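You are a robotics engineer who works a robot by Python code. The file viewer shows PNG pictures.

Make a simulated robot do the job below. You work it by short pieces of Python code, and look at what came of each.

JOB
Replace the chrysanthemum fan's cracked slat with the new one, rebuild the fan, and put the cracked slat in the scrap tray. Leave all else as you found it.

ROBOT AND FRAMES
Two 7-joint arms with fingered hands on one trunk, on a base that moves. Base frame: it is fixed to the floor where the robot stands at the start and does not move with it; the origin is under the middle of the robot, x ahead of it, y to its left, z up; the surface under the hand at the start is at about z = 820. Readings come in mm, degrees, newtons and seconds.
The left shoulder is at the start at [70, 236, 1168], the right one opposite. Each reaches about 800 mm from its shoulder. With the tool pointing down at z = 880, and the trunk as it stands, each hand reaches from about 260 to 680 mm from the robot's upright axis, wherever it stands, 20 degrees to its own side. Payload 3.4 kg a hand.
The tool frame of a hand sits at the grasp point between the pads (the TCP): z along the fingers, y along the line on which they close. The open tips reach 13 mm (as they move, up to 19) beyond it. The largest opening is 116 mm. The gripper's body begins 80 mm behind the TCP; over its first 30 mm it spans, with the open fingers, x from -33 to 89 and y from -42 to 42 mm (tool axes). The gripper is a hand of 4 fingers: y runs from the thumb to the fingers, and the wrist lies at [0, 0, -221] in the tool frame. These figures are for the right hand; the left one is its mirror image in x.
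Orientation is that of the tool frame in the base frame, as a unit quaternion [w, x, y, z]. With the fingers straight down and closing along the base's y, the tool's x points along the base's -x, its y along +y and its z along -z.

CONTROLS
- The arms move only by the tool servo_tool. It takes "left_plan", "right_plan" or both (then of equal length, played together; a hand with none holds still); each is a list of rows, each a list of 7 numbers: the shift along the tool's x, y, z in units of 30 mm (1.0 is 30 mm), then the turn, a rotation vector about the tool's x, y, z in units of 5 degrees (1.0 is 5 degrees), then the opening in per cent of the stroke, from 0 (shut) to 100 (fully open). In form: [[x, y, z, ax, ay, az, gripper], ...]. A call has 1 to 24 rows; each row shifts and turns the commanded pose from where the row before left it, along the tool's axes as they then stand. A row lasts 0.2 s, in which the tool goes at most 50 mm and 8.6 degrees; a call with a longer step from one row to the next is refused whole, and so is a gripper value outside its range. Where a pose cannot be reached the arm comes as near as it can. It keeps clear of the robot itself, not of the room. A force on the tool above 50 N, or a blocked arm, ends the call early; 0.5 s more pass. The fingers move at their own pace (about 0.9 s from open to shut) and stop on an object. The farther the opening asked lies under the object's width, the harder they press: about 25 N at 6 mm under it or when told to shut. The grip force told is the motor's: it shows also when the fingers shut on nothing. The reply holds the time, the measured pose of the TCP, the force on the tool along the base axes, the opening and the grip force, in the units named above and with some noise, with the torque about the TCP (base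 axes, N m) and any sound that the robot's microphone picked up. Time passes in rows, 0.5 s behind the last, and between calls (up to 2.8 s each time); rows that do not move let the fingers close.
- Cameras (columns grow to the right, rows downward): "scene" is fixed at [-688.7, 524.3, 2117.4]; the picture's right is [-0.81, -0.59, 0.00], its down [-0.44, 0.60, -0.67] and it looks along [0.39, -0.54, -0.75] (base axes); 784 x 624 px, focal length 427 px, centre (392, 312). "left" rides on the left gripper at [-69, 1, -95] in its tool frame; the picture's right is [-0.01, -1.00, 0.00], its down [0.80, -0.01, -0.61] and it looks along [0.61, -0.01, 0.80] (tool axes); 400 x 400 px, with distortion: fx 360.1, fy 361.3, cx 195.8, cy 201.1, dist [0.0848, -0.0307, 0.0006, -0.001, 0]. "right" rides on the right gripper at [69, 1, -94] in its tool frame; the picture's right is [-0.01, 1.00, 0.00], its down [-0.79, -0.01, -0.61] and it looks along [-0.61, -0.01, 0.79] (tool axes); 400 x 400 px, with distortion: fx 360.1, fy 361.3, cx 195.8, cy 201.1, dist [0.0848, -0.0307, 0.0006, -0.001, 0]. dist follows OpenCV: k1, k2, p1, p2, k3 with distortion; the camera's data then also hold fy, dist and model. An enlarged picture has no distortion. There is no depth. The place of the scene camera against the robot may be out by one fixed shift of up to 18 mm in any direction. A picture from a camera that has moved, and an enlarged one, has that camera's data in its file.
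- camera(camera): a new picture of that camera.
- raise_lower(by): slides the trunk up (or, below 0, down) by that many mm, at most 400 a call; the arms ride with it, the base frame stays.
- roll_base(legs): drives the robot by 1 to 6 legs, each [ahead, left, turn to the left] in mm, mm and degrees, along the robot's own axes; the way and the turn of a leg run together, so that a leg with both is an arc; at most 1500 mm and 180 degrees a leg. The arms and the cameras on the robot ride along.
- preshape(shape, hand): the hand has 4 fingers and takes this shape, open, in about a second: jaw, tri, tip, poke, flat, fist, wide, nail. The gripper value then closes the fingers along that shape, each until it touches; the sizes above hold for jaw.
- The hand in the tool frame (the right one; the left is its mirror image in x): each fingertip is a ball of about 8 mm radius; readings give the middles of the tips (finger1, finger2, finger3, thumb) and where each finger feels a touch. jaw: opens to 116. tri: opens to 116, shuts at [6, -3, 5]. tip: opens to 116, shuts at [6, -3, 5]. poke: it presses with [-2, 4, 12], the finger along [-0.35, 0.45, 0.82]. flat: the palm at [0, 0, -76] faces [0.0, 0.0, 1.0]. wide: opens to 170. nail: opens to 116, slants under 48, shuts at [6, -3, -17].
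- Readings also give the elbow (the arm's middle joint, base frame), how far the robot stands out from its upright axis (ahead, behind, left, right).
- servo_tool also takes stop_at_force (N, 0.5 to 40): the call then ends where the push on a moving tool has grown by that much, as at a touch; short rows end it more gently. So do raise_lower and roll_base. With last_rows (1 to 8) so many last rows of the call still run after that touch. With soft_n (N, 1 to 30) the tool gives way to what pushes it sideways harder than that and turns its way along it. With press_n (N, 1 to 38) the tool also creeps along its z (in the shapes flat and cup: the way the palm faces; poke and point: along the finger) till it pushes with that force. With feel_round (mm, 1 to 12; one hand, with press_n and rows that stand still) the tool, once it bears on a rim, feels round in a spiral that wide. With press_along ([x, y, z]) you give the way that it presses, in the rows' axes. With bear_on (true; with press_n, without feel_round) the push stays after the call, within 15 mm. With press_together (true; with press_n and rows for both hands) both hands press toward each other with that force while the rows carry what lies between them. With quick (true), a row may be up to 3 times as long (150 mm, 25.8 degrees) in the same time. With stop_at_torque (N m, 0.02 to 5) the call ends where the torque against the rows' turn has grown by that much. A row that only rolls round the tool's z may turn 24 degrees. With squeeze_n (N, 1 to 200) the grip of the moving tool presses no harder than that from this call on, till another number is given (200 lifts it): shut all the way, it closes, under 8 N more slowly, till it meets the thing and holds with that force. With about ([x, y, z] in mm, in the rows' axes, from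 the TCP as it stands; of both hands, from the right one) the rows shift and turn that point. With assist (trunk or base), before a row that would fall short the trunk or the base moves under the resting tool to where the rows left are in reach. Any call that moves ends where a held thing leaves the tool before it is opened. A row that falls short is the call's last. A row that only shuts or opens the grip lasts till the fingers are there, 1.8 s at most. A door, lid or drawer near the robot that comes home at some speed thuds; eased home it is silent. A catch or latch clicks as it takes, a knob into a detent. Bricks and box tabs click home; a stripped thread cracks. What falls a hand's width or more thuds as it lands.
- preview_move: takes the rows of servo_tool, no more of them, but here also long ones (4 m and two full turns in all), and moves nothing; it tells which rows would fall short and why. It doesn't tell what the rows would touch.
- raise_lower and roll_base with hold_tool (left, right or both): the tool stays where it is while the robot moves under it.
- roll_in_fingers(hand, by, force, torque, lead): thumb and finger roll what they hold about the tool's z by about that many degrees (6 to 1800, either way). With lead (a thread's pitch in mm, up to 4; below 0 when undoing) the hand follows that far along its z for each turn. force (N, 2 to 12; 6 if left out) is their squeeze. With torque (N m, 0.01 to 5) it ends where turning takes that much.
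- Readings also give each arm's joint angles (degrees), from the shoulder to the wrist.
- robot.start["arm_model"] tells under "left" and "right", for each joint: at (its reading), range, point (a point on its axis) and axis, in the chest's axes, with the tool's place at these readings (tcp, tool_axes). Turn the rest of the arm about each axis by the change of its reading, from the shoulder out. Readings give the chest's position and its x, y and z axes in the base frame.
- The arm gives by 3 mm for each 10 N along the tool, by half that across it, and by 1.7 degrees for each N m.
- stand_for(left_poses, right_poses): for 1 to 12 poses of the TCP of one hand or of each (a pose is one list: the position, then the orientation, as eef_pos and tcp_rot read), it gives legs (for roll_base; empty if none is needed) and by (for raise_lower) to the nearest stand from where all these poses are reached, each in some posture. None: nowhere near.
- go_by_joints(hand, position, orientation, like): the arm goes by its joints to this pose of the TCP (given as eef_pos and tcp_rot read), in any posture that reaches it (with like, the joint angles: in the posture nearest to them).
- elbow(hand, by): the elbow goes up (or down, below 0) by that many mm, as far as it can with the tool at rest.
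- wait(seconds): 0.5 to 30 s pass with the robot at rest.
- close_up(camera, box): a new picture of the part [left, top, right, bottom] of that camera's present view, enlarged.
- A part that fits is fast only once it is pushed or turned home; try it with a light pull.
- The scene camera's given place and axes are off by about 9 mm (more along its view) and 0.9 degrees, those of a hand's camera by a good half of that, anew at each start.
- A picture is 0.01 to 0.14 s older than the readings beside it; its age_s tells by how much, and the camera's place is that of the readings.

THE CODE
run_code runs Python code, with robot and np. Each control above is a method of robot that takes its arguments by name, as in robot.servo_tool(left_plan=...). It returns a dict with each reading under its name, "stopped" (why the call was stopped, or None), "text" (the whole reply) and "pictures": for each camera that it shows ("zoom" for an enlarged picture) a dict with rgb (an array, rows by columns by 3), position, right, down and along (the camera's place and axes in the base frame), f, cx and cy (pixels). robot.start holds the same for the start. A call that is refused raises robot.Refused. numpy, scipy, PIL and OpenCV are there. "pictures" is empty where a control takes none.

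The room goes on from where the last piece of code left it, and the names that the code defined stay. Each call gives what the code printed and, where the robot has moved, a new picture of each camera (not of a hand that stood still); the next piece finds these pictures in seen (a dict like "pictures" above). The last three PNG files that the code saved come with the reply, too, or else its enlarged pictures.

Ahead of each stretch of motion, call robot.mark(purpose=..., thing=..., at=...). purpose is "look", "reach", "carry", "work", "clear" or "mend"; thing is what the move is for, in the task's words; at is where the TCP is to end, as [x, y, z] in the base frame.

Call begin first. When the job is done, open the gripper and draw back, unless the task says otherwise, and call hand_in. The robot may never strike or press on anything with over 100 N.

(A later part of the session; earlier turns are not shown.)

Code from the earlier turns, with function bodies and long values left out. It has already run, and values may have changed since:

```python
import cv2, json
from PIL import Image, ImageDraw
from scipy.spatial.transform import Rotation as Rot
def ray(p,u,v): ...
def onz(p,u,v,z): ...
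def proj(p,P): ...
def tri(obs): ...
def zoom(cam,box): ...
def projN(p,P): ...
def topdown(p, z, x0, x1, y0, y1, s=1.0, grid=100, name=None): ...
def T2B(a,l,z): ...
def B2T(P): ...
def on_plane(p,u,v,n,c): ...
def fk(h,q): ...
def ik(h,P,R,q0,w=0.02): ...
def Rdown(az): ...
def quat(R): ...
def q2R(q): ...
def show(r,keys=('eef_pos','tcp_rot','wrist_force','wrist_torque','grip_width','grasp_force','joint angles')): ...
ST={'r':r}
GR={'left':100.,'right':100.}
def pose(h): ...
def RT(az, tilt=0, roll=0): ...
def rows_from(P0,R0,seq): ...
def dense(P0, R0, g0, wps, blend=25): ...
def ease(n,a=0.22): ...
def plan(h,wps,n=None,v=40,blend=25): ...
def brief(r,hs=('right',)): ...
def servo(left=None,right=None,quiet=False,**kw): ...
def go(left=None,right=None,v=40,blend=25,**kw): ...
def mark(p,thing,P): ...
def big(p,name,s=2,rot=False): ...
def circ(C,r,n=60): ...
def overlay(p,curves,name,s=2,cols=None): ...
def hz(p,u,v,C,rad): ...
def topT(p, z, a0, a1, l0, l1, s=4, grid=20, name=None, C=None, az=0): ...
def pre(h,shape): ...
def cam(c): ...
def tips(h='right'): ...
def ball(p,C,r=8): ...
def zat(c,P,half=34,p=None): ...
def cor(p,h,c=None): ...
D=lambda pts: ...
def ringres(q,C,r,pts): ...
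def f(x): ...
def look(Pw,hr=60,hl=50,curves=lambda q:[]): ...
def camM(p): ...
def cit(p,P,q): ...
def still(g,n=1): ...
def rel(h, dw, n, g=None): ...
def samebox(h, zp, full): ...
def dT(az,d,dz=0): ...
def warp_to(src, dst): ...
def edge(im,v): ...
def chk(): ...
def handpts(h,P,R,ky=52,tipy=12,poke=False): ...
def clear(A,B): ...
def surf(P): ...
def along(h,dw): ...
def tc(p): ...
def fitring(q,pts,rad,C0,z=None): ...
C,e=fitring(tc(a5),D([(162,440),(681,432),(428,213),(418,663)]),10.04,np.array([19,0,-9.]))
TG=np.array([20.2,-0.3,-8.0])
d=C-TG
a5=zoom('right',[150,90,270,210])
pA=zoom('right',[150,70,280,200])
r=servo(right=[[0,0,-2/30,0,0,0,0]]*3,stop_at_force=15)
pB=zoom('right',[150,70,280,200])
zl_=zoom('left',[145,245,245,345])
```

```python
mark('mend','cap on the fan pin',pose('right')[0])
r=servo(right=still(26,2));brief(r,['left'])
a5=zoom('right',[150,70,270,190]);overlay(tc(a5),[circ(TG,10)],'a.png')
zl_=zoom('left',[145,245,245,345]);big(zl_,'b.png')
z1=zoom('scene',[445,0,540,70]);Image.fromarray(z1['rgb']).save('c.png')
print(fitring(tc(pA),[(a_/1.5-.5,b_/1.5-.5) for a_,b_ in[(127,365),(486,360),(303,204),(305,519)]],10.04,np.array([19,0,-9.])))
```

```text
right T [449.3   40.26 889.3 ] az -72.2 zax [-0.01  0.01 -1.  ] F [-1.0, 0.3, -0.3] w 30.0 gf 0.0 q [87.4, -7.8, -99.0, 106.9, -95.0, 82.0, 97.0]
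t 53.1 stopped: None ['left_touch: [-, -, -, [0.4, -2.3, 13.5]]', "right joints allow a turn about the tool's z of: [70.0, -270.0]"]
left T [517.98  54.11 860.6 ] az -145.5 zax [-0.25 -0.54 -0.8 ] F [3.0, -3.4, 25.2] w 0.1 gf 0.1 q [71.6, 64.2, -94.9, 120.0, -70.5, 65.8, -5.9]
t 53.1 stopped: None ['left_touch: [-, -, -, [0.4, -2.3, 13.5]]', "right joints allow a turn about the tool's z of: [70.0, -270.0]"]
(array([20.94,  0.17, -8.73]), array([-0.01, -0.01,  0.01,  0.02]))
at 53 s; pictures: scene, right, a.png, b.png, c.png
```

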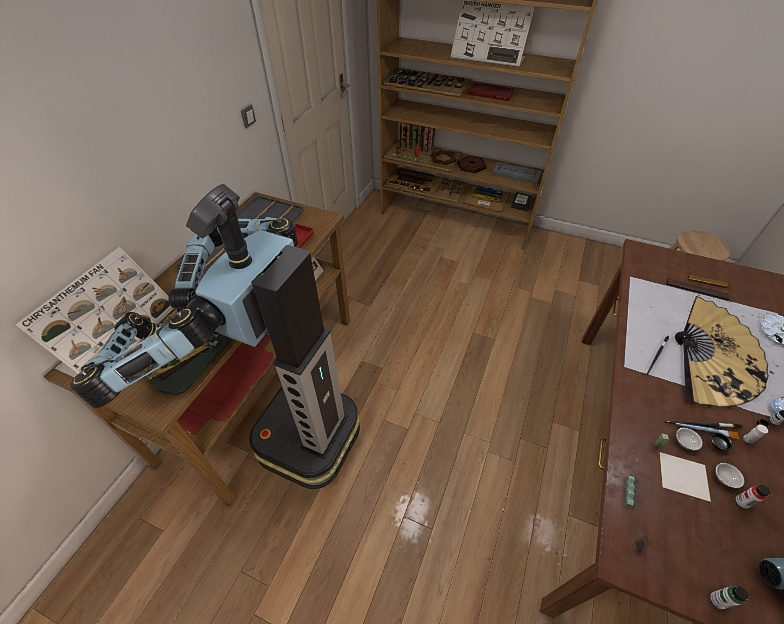

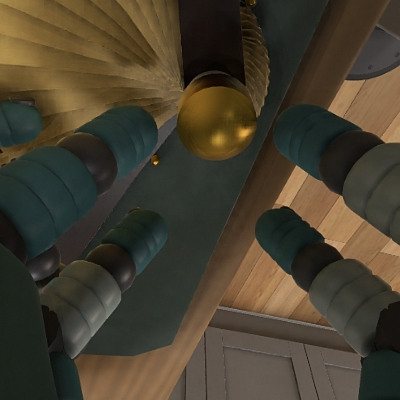

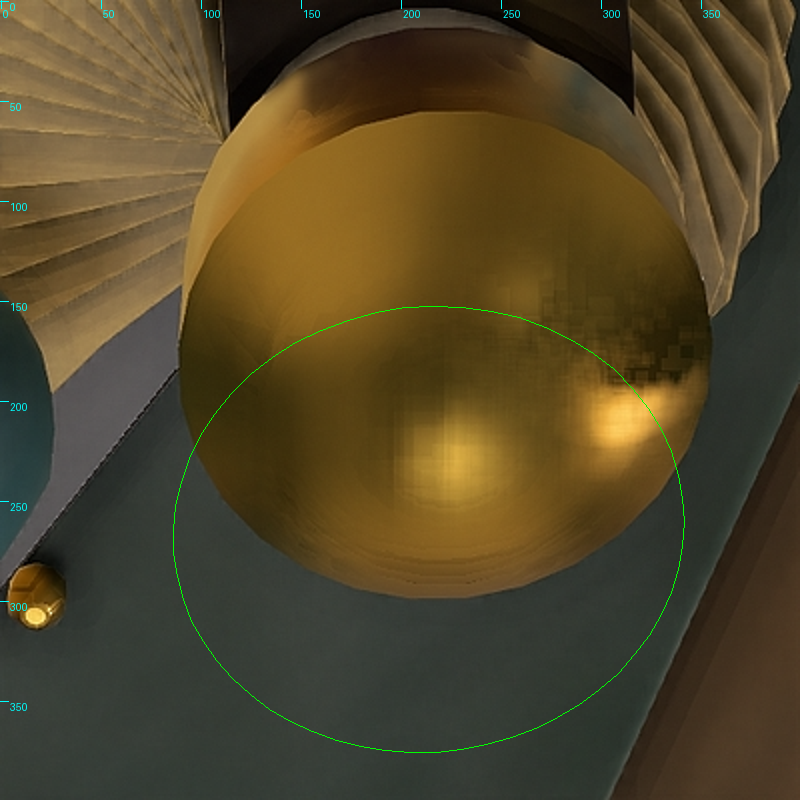

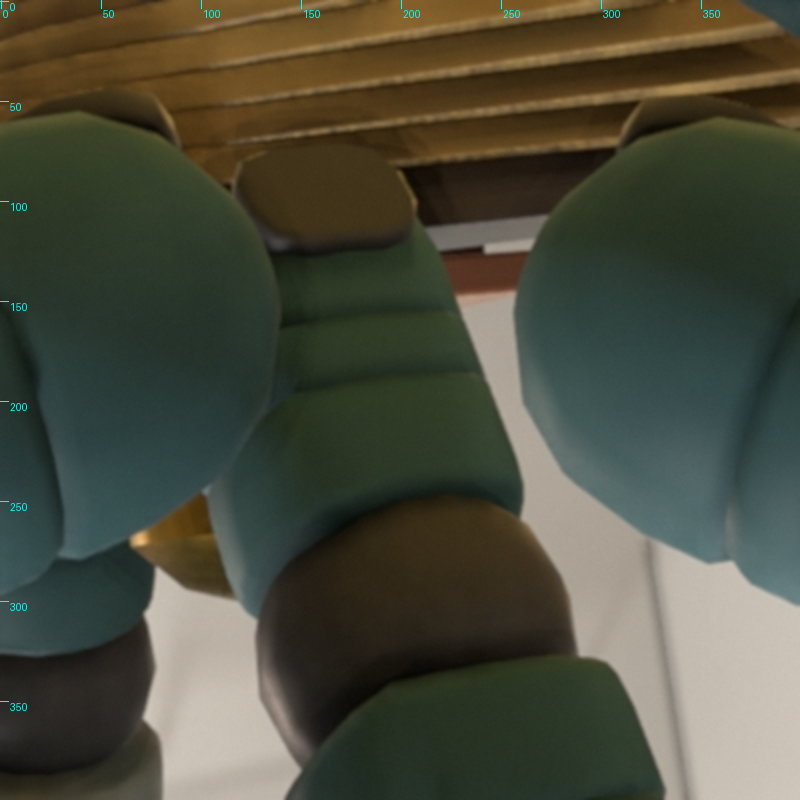

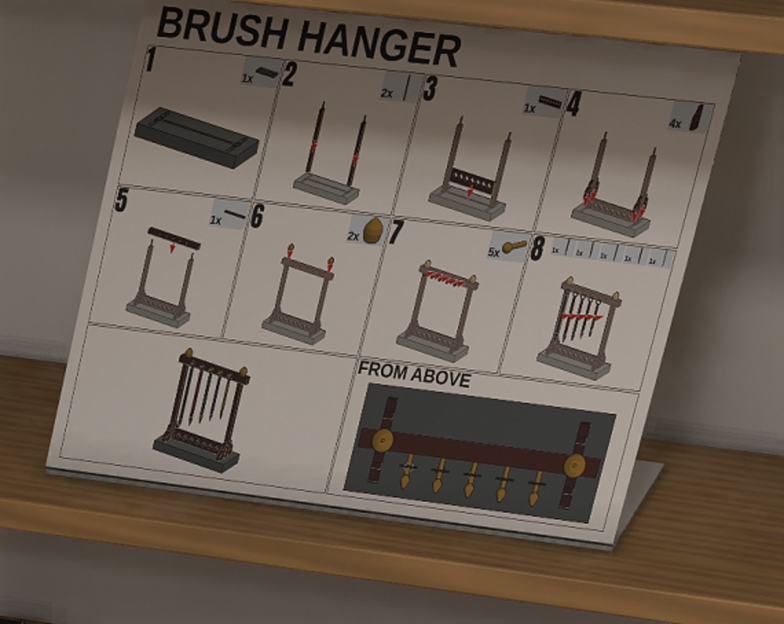

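```python
pv=robot.preview_move(right_plan=still(26));print({k:v for k,v in pv.items() if k!='pictures'})
import re
def cmdpos(h):
    t=robot.preview_move(**{h+'_plan':still(GR[h])})['text']
    W=np.array(json.loads(re.search(h+r' fingertips at the last pose.*?: (\[\[.*\]\])',t).group(1)))
    return W.mean(0)-pose(h)[1]@np.mean(ST['r'][h+'_fingertips'],0)
print(B2T(cmdpos('right')),B2T(pose('right')[0]))
C,e=fitring(tc(a5),D([(179,360),(712,345),(450,111),(440,599)]),10.04,np.array([22,0,-9.]));print(C,e)
P,R=pose('right');print('cap',B2T(P+R@C))
```

```text
{'stopped': None, 'text': 'every row is in reach\nright fingertips at the last pose, as now bent (base frame): [[418.0, 108.0, 889.0], [401.0, 142.0, 889.0], [440.0, 165.0, 889.0], [460.0, 132.0, 889.0]]', 'every row is in reach': '', 'right fingertips at the last pose, as now bent (base frame)': [[418.0, 108.0, 889.0], [401.0, 142.0, 889.0], [440.0, 165.0, 889.0], [460.0, 132.0, 889.0]]}
[450.11  40.04 894.17] [449.3   40.26 889.3 ]
[27.06  0.24 -6.95] [ 0.01  0.01 -0.01 -0.01]
cap [457.38  14.36 895.97]
at 53 s; pictures: scene
```

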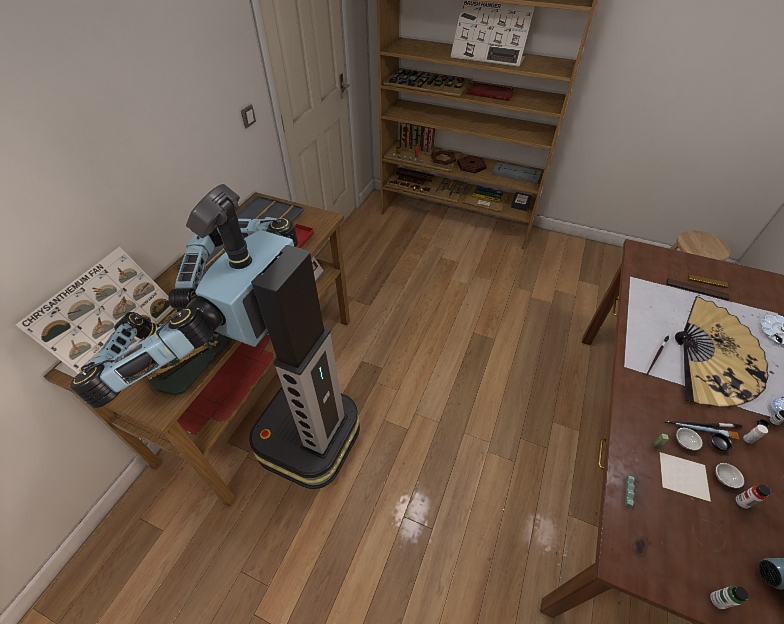

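```python
def tocmd(h,Pt,n,g=None):
    R=pose(h)[1];d=R.T@(Pt-cmdpos(h))/30/n
    return [[*d.tolist(),0,0,0,float(GR[h] if g is None else g)] for _ in range(n)]
TG=np.array([19.4,-0.2,-8.7]);CAP=P+R@C
tgt=CAP-RT(-72.3)@TG
mark('reach','cap on the fan pin',tgt)
r=servo(right=tocmd('right',tgt,3))
a5=zoom('right',[150,90,270,210]);overlay(tc(a5),[circ(TG,10)],'a.png')
```

```text
right T [450.61  32.79 887.3 ] az -72.3 zax [-0.  0. -1.] F [-0.5, 0.6, 0.2] w 29.4 gf 0.1 q [87.6, -6.5, -99.3, 108.3, -95.1, 82.1, 97.1]
t 54.3 stopped: None ['left_touch: [-, -, -, [-0.3, -2.0, 12.5]]', "right joints allow a turn about the tool's z of: [70.0, -270.0]"]
at 54 s; pictures: scene, right, a.png
```

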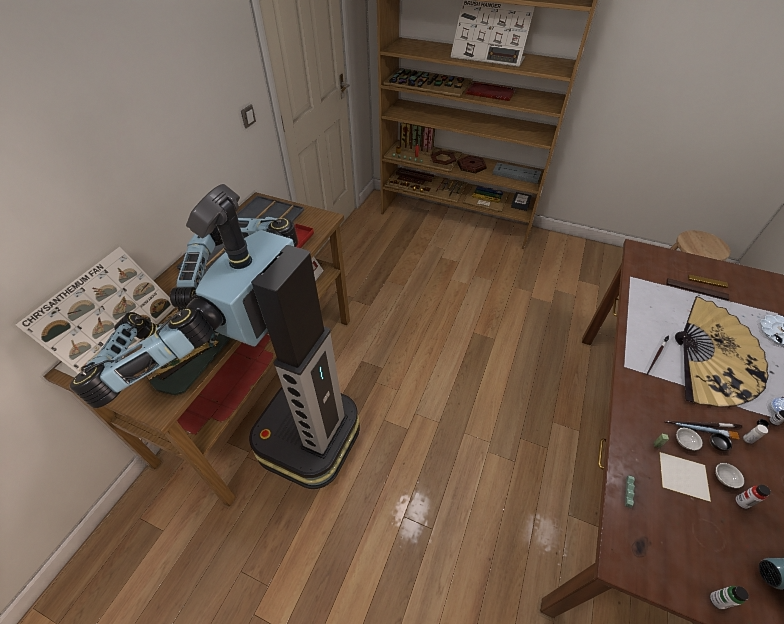

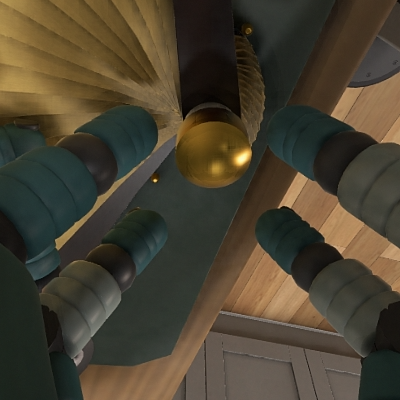

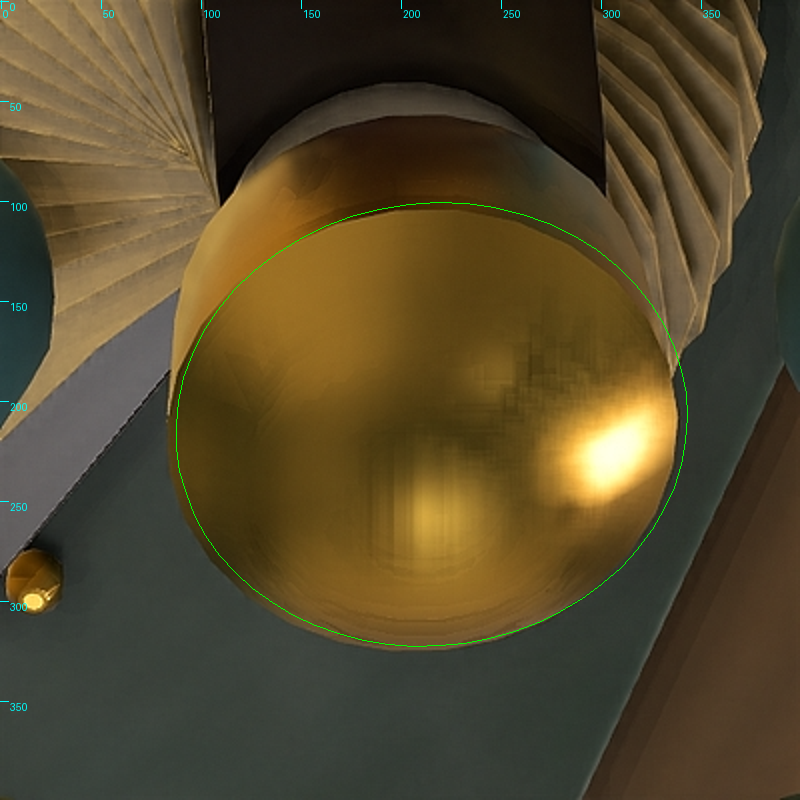

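```python
mark('work','cap on the fan pin',pose('right')[0]+[0,0,16])
r=servo(right=still(0,1),squeeze_n=12,quiet=True)
print(r['t'],r.get('right_touch'),r['right_wrist_force'],r['right_grasp_force'],r['right_grip_width'])
pA=zoom('right',[150,70,280,200])
r=servo(right=[[0,0,-3/30,0,0,0,0]]*3,stop_at_force=17);brief(r,['left'])
pB=zoom('right',[150,70,280,200])
zl_=zoom('left',[145,245,245,345])
Image.fromarray(np.hstack([pA['rgb'],pB['rgb'],zl_['rgb']])).resize((1800,600),Image.BICUBIC).save('a.png')
```

```text
56.6 None [-0.9, 1.2, -3.5] 12.4 6.6
right T [450.4   33.25 895.2 ] az -72.3 zax [-0.  0. -1.] F [0.7, 0.8, -5.8] w 1.9 gf 12.0 q [88.2, -6.3, -98.3, 108.5, -94.4, 82.6, 97.1]
t 58.4 stopped: None ['left_touch: [-, -, -, [0.2, -0.2, 13.2]]', 'right_touch: [[18.3, 9.9, 3.1], -, -, [18.2, -8.5, 3.3]]', "right joints allow a turn about the tool's z of: [70.0, -270.0]"]
left T [517.62  55.73 860.5 ] az -145.3 zax [-0.25 -0.54 -0.8 ] F [0.1, -1.6, 26.1] w 0.1 gf 0.0 q [71.6, 64.4, -94.9, 120.2, -70.5, 65.9, -6.0]
t 58.4 stopped: None ['left_touch: [-, -, -, [0.2, -0.2, 13.2]]', 'right_touch: [[18.3, 9.9, 3.1], -, -, [18.2, -8.5, 3.3]]', "right joints allow a turn about the tool's z of: [70.0, -270.0]"]
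at 58 s; pictures: scene, right, a.png
```

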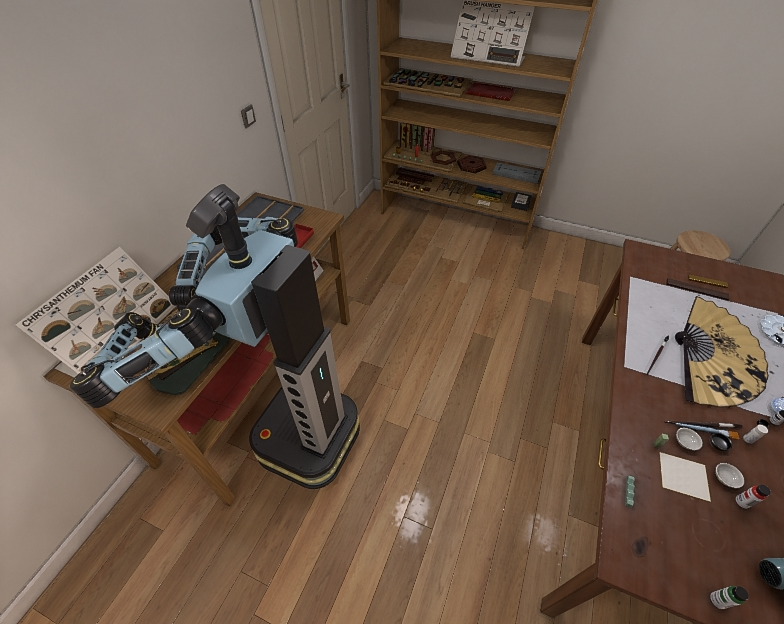

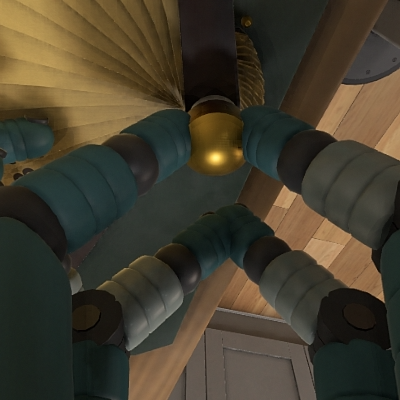

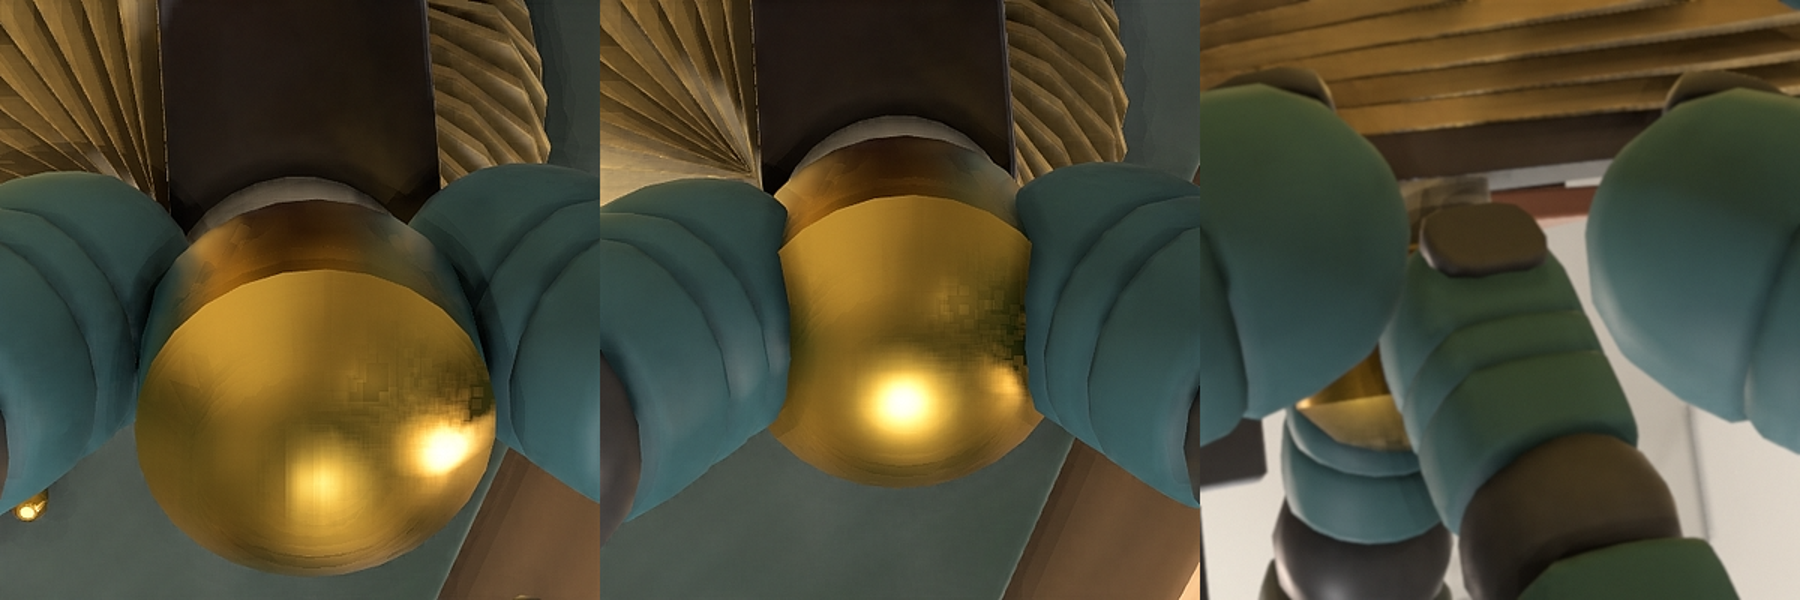

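```python
mark('mend','cap on the fan pin',pose('right')[0]+[0,0,-10])
r=servo(right=still(26,1))
a5=zoom('right',[150,70,270,190]);overlay(tc(a5),[circ(TG,10)],'a.png')
zl_=zoom('left',[145,245,245,345]);big(zl_,'b.png')
print(B2T(cmdpos('right')))
```

```text
right T [450.69  34.11 895.1 ] az -72.3 zax [-0.  0. -1.] F [-0.3, -0.1, -0.4] w 29.2 gf 0.1 q [88.1, -6.4, -98.3, 108.5, -94.4, 82.6, 97.1]
t 60.7 stopped: None ['left_touch: [-, -, -, [0.4, -2.5, 13.3]]', "right joints allow a turn about the tool's z of: [70.0, -270.0]"]
[450.71  33.24 895.9 ]
at 61 s; pictures: scene, right, a.png, b.png
```

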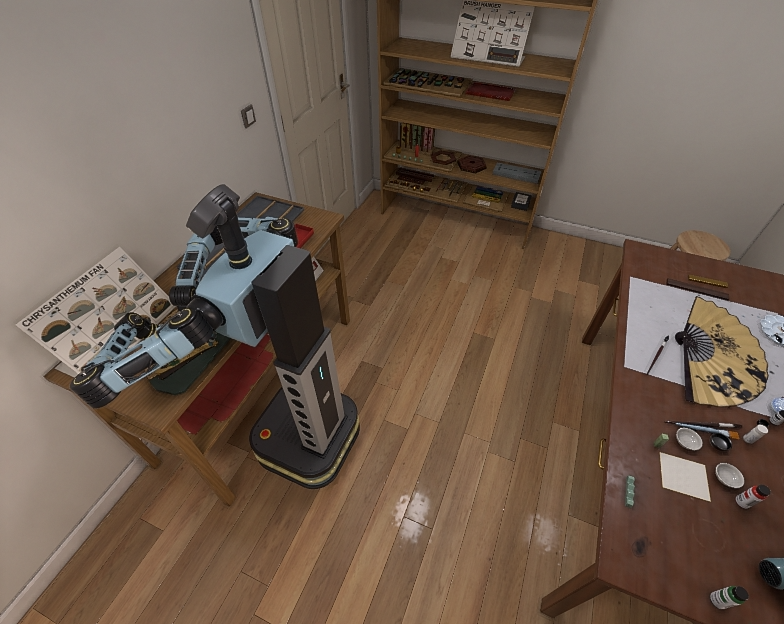

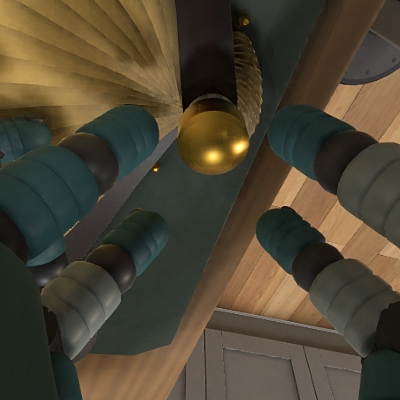

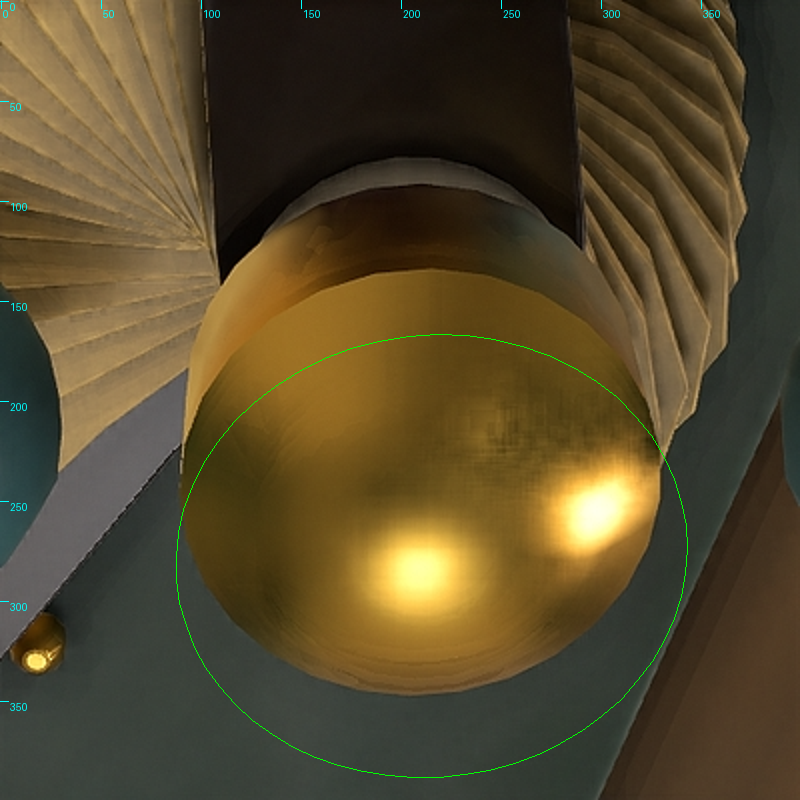

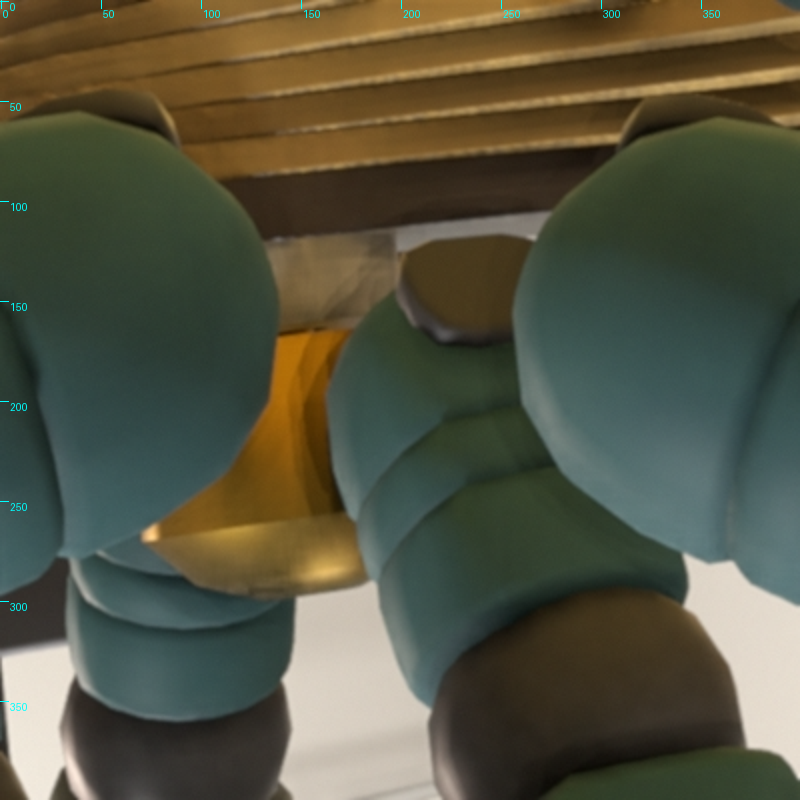

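```python
C,e=fitring(tc(a5),D([(181,485),(660,475),(428,268),(415,695)]),10.04,np.array([19,0,-1.]));print(C,e)
TG=np.array([19.2,-0.2,-10.8])
d=C-TG;d[2]+=0.9;print(d)
r=servo(right=[[*(d/90).tolist(),0,0,0,26]]*3)
r=servo(left=still(100,4),press_n=32,press_along=along('left',[0,0,-1]),bear_on=True)
a5=zoom('right',[150,90,270,210]);overlay(tc(a5),[circ(TG,10)],'a.png')
zl_=zoom('left',[145,245,245,345]);big(zl_,'b.png')
```

```text
[18.56 -0.27 -1.12] [-0.03 -0.03  0.03  0.03]
[-0.64 -0.07 10.58]
right T [450.59  35.46 886.1 ] az -72.3 zax [-0.  0. -1.] F [-0.3, -0.4, -1.4] w 29.3 gf 0.0 q [87.4, -6.7, -99.5, 108.0, -95.3, 81.8, 97.0]
t 61.8 stopped: None ['left_touch: [-, -, -, [0.0, -2.0, 13.5]]', "right joints allow a turn about the tool's z of: [70.0, -270.0]"]
left T [517.7   56.53 860.4 ] az -145.5 zax [-0.25 -0.54 -0.8 ] F [0.6, 0.3, 32.6] w 0.1 gf 0.0 q [71.5, 64.4, -94.9, 119.9, -70.3, 66.0, -6.3]
t 62.9 stopped: None ['left_touch: [-, -, -, [-0.3, -2.2, 12.6]]', "left joints allow a turn about the tool's z of: [160.0, -180.0]"]
at 63 s; pictures: scene, right, a.png, b.png
```

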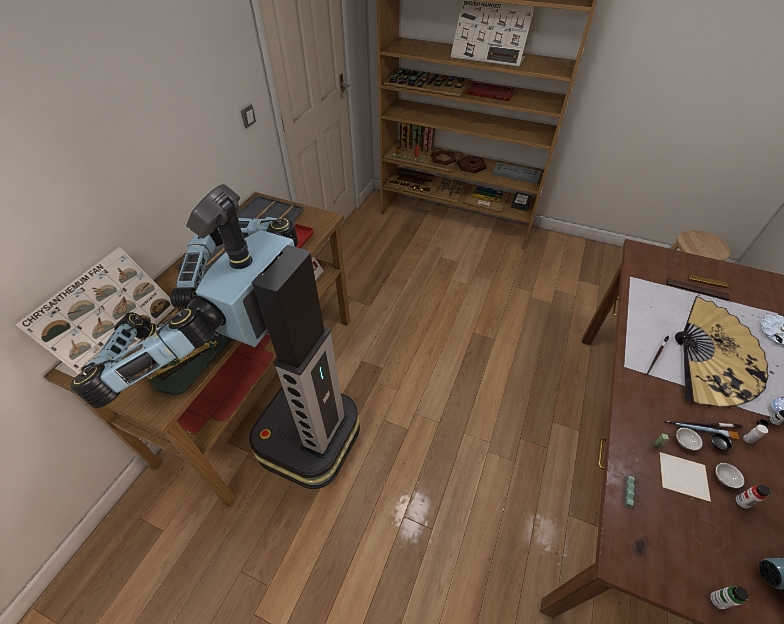

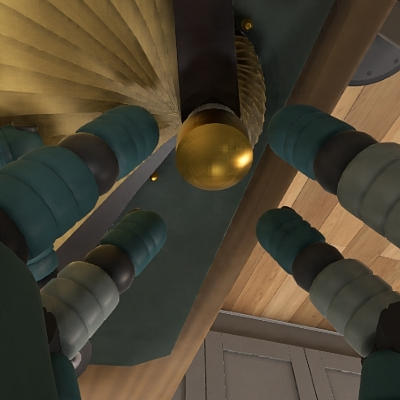

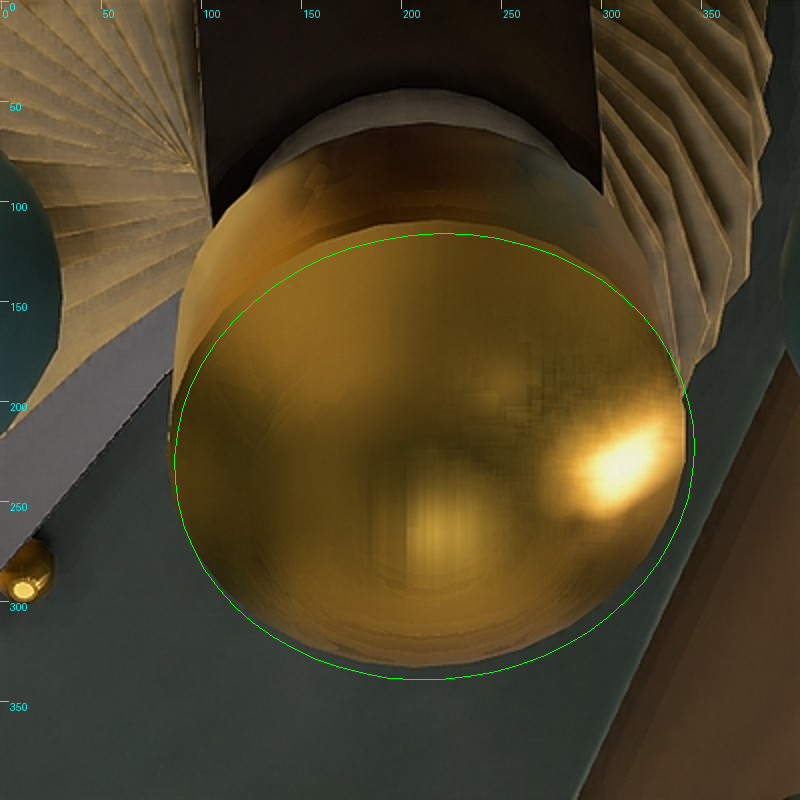

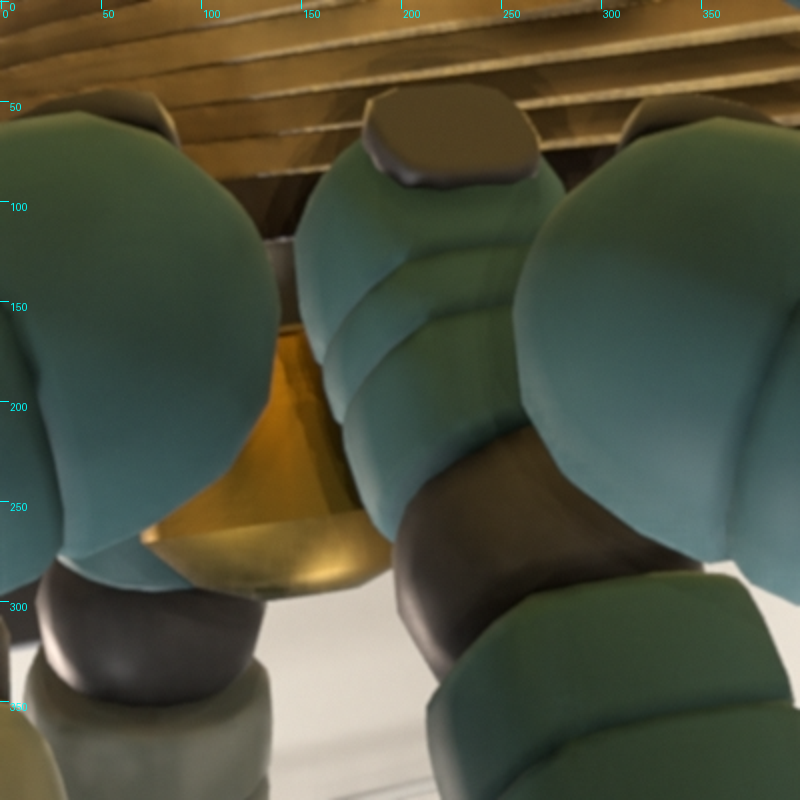

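```python
mark('work','cap on the fan pin',pose('right')[0]+[0,0,13])
r=servo(right=still(0,1)+[[0,0,-4/30,0,0,0,0]]*3,stop_at_force=22,squeeze_n=25);brief(r,['left'])
pB=zoom('right',[150,70,280,200])
zl_=zoom('left',[145,245,245,345])
Image.fromarray(np.hstack([pB['rgb'],zl_['rgb']])).resize((1400,700),Image.BICUBIC).save('a.png')
```

```text
right T [450.15  33.51 895.6 ] az -72.2 zax [-0.  0. -1.] F [4.0, 5.0, -8.9] w 0.0 gf 24.8 q [88.3, -6.4, -98.2, 108.5, -94.3, 82.7, 97.0]
t 64.9 stopped: None ['left_touch: [-, -, -, [0.0, -1.9, 13.4]]', 'right_touch: [[19.3, 9.8, 5.9], -, -, [18.8, -7.9, 5.7]]', "right joints allow a turn about the tool's z of: [70.0, -270.0]"]
left T [517.69  56.02 860.4 ] az -145.5 zax [-0.25 -0.55 -0.8 ] F [-3.2, -2.6, 32.6] w 0.1 gf 0.1 q [71.5, 64.4, -94.9, 120.1, -70.3, 66.0, -6.2]
t 64.9 stopped: None ['left_touch: [-, -, -, [0.0, -1.9, 13.4]]', 'right_touch: [[19.3, 9.8, 5.9], -, -, [18.8, -7.9, 5.7]]', "right joints allow a turn about the tool's z of: [70.0, -270.0]"]
at 65 s; pictures: scene, right, a.png
```

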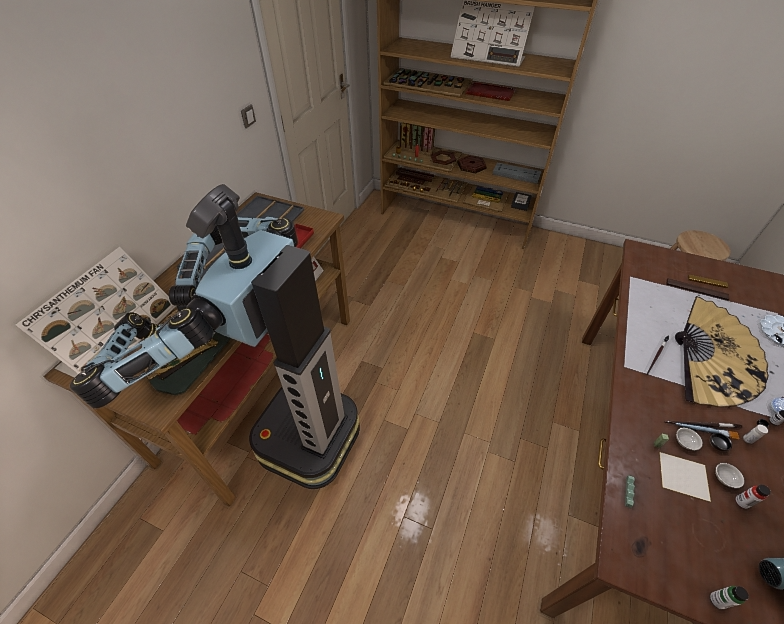

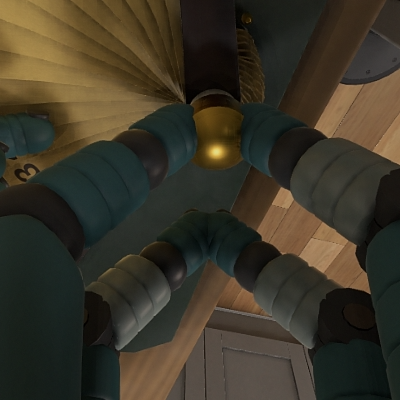

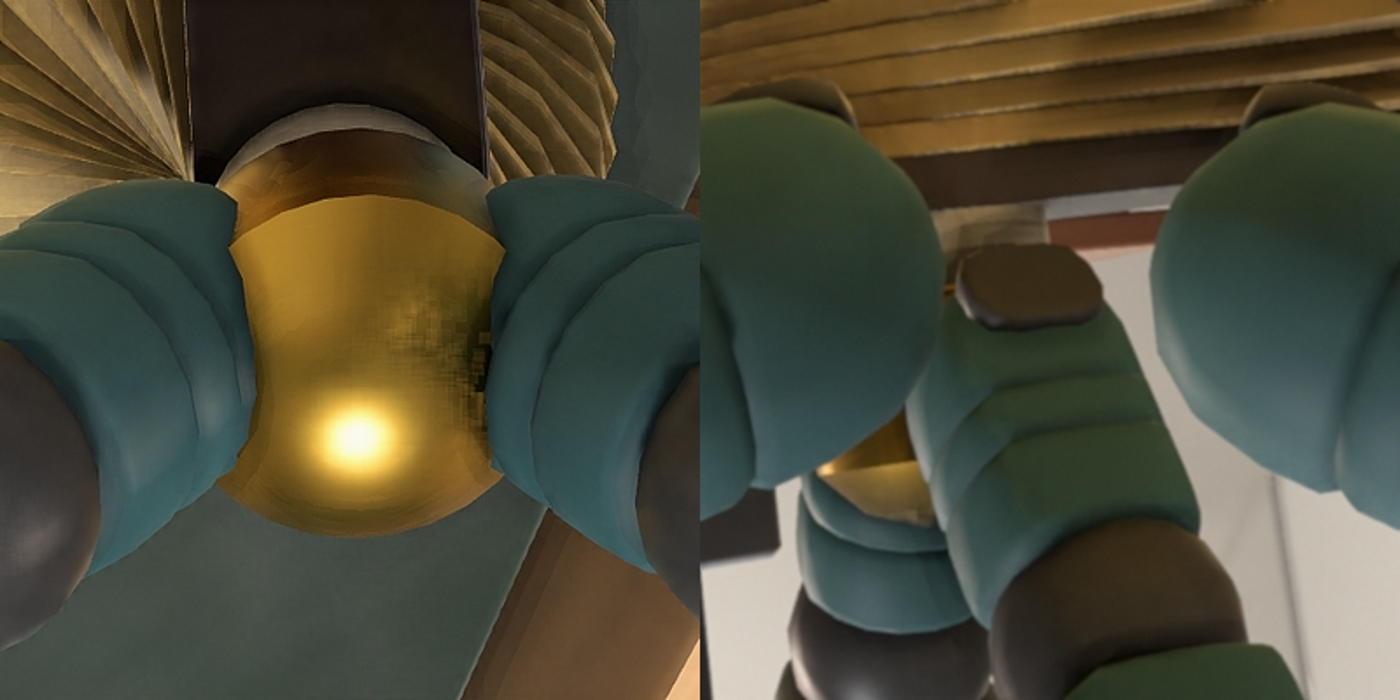

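```python
P,R=pose('right');Hl=handpts('left',*pose('left'),ky=55,poke=True)
for ang in (0,10,22,40):
    Rn=Rot.from_euler('z',ang,degrees=True).as_matrix()@R;Pn=P+R@[19,0,0]-Rn@[19,0,0]
    print(ang,clear(Hl,handpts('right',Pn,Rn)))
pA=zoom('right',[175,85,255,165])
mark('work','cap on the fan pin',P)
r=servo(right=[[0,0.5/30,2.5/30,0,0,0,0]]+[[0,0,0,0,0,-22/5/4,0]]*4,about=[19,0,0],stop_at_torque=0.4)
print(r['right_wrist_torque']);brief(r,['left'])
pB=zoom('right',[175,85,255,165])
Image.fromarray(np.hstack([pA['rgb'],pB['rgb']])).resize((1600,800),Image.BICUBIC).save('a.png')
```

```text
0 21.058131537399824
10 20.242594299080082
22 23.756604367056987
40 30.886157920901674
right T [445.25  30.81 896.2 ] az -50.4 zax [ 0.    0.01 -1.  ] F [2.9, 2.1, -1.8] w 0.0 gf 25.1 q [89.0, -6.4, -98.7, 110.0, -94.3, 82.2, 76.7]
t 66.5 stopped: None ['left_touch: [-, -, -, [0.2, -2.5, 13.9]]', 'right_touch: [[19.4, 9.9, 6.0], -, -, [19.5, -7.4, 6.1]]', "right joints allow a turn about the tool's z of: [90.0, -240.0]"]
[0.04, 0.01, 0.07]
left T [517.92  56.58 860.5 ] az -145.5 zax [-0.25 -0.54 -0.8 ] F [-0.9, -0.4, 32.8] w 0.1 gf 0.0 q [71.5, 64.4, -94.8, 119.9, -70.3, 66.0, -6.3]
t 66.5 stopped: None ['left_touch: [-, -, -, [0.2, -2.5, 13.9]]', 'right_touch: [[19.4, 9.9, 6.0], -, -, [19.5, -7.4, 6.1]]', "right joints allow a turn about the tool's z of: [90.0, -240.0]"]
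at 66 s; pictures: scene, right, a.png
```

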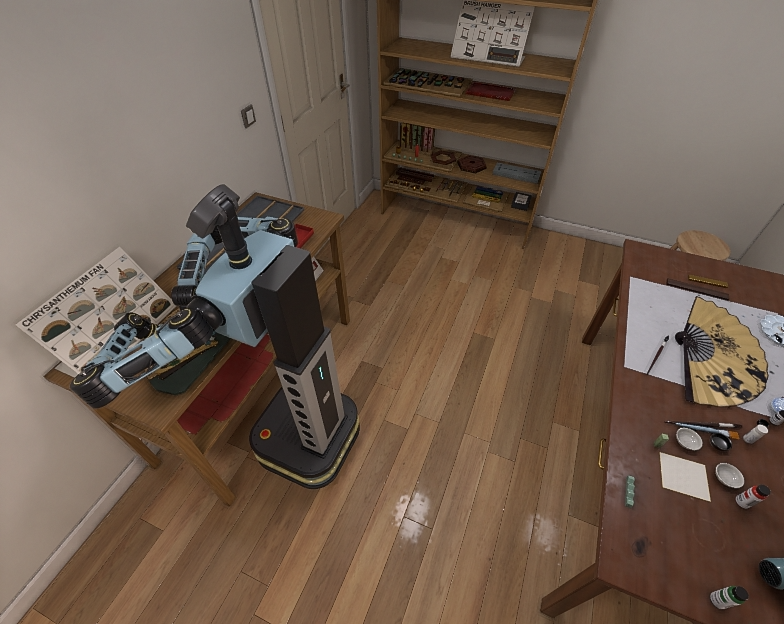

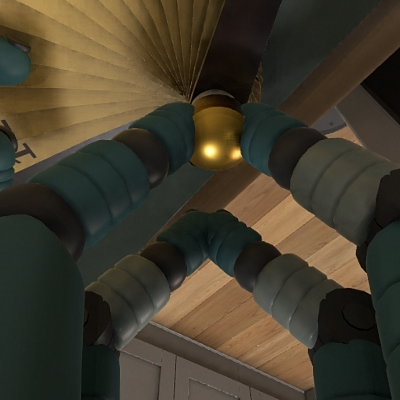

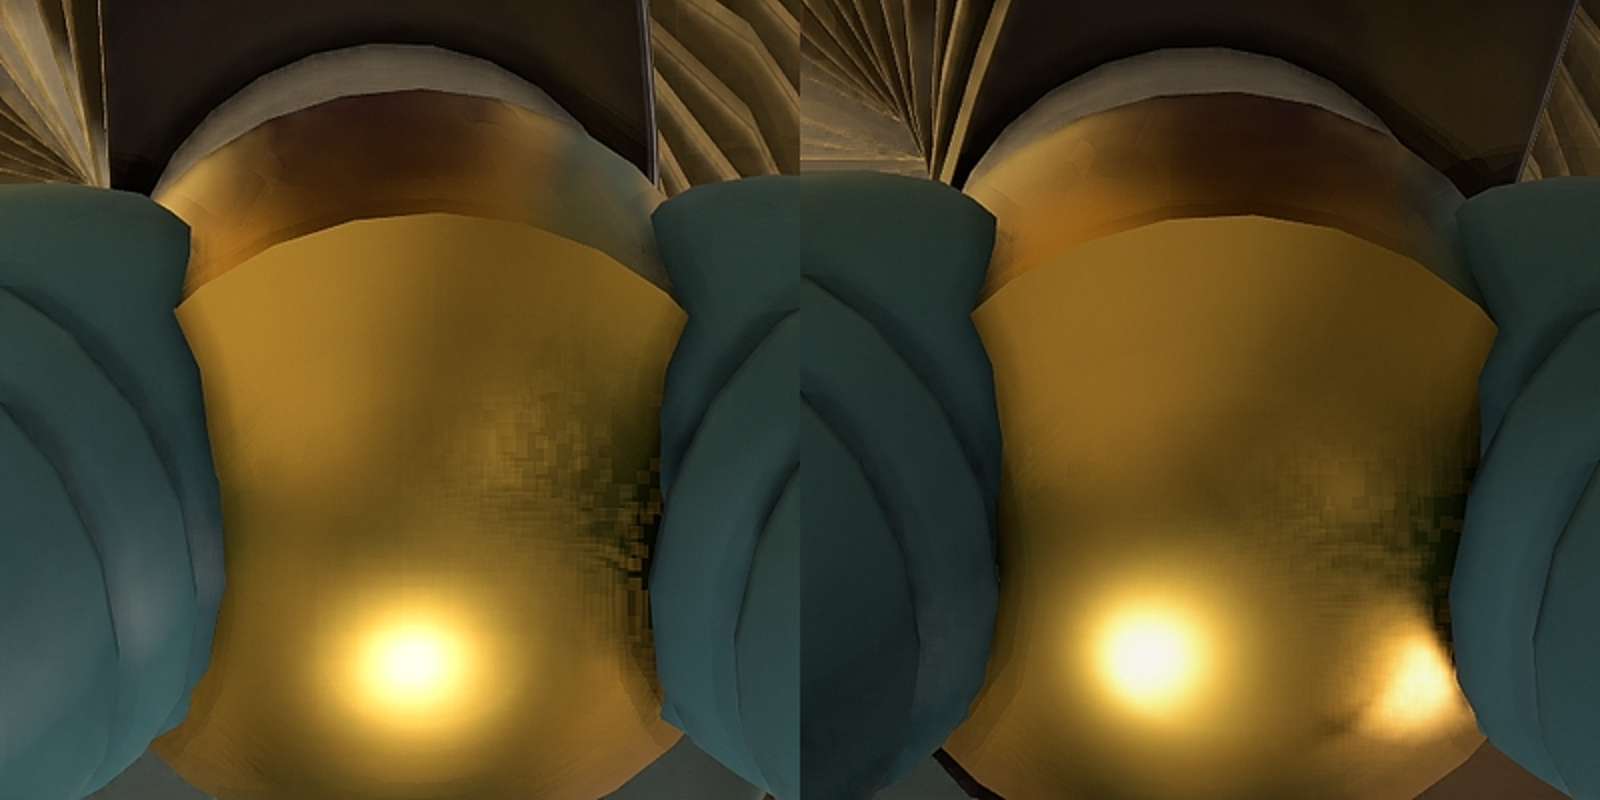

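```python
P,R=pose('right');Hl=handpts('left',*pose('left'),ky=55,poke=True)
for ang in range(0,241,20):
    Rn=Rot.from_euler('z',ang,degrees=True).as_matrix()@R;Pn=P+R@[19,0,0]-Rn@[19,0,0]
    print(ang,round(clear(Hl,handpts('right',Pn,Rn)),1))
zl_0=zoom('left',[150,262,218,330]);big(zl_0,'a.png')
```

```text
0 23.4
20 31.2
40 34.0
60 41.6
80 38.3
100 39.4
120 36.9
140 26.9
160 26.3
180 16.8
200 14.9
220 12.9
240 11.5
at 66 s; pictures: a.png
```

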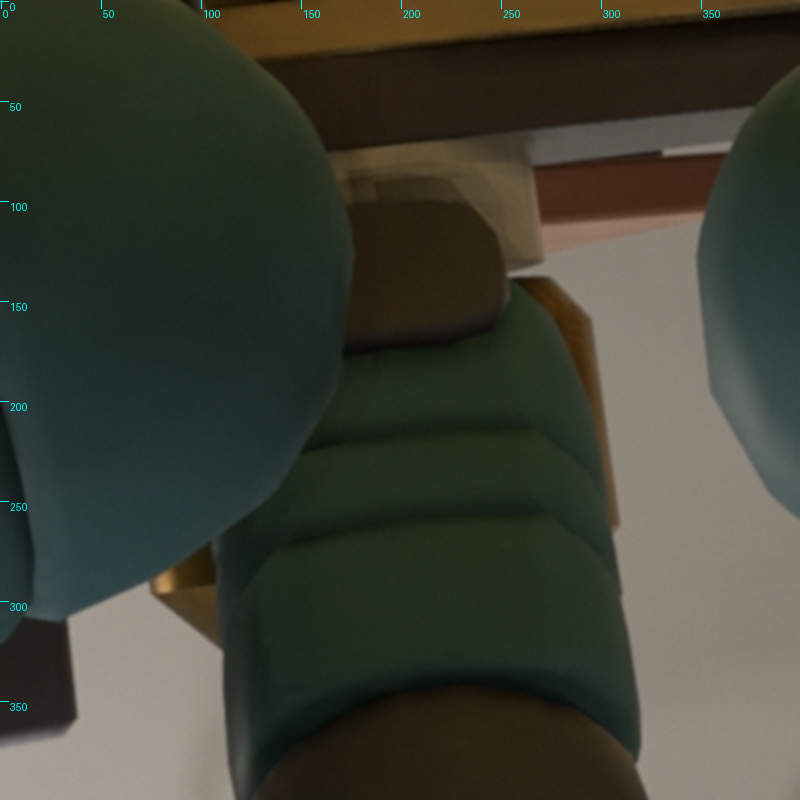

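```python
mark('work','cap on the fan pin',pose('right')[0]+[0,0,3])
r=servo(right=[[0,0,0,0,0,-1.6,0]]*12,about=[19,0,0],press_n=4,press_along=[0,0,-1],squeeze_n=20)
print(r['right_wrist_torque']);brief(r,['left'])
pB=zoom('right',[175,85,255,165]);zl_1=zoom('left',[150,262,218,330])
Image.fromarray(np.hstack([pB['rgb'],zl_1['rgb']])).resize((1600,800),Image.BICUBIC).save('a.png')
```

```text
right T [443.23   2.99 896.7 ] az 45.7 zax [ 0.  0. -1.] F [-1.1, 3.0, -4.1] w 0.0 gf 20.1 q [91.8, -1.4, -100.3, 116.5, -93.1, 79.7, -18.2]
t 69.4 stopped: None ['left_touch: [-, -, -, [-0.4, -1.7, 13.2]]', 'right_touch: [[18.8, 8.7, 6.0], -, -, [19.1, -8.1, 5.8]]', "right joints allow a turn about the tool's z of: [190.0, -150.0]"]
[-0.04, 0.03, 0.05]
left T [517.92  56.58 860.6 ] az -145.4 zax [-0.25 -0.55 -0.8 ] F [-1.5, -0.4, 32.1] w 0.1 gf 0.0 q [71.5, 64.3, -94.8, 119.9, -70.3, 66.0, -6.3]
t 69.4 stopped: None ['left_touch: [-, -, -, [-0.4, -1.7, 13.2]]', 'right_touch: [[18.8, 8.7, 6.0], -, -, [19.1, -8.1, 5.8]]', "right joints allow a turn about the tool's z of: [190.0, -150.0]"]
at 69 s; pictures: scene, right, a.png
```

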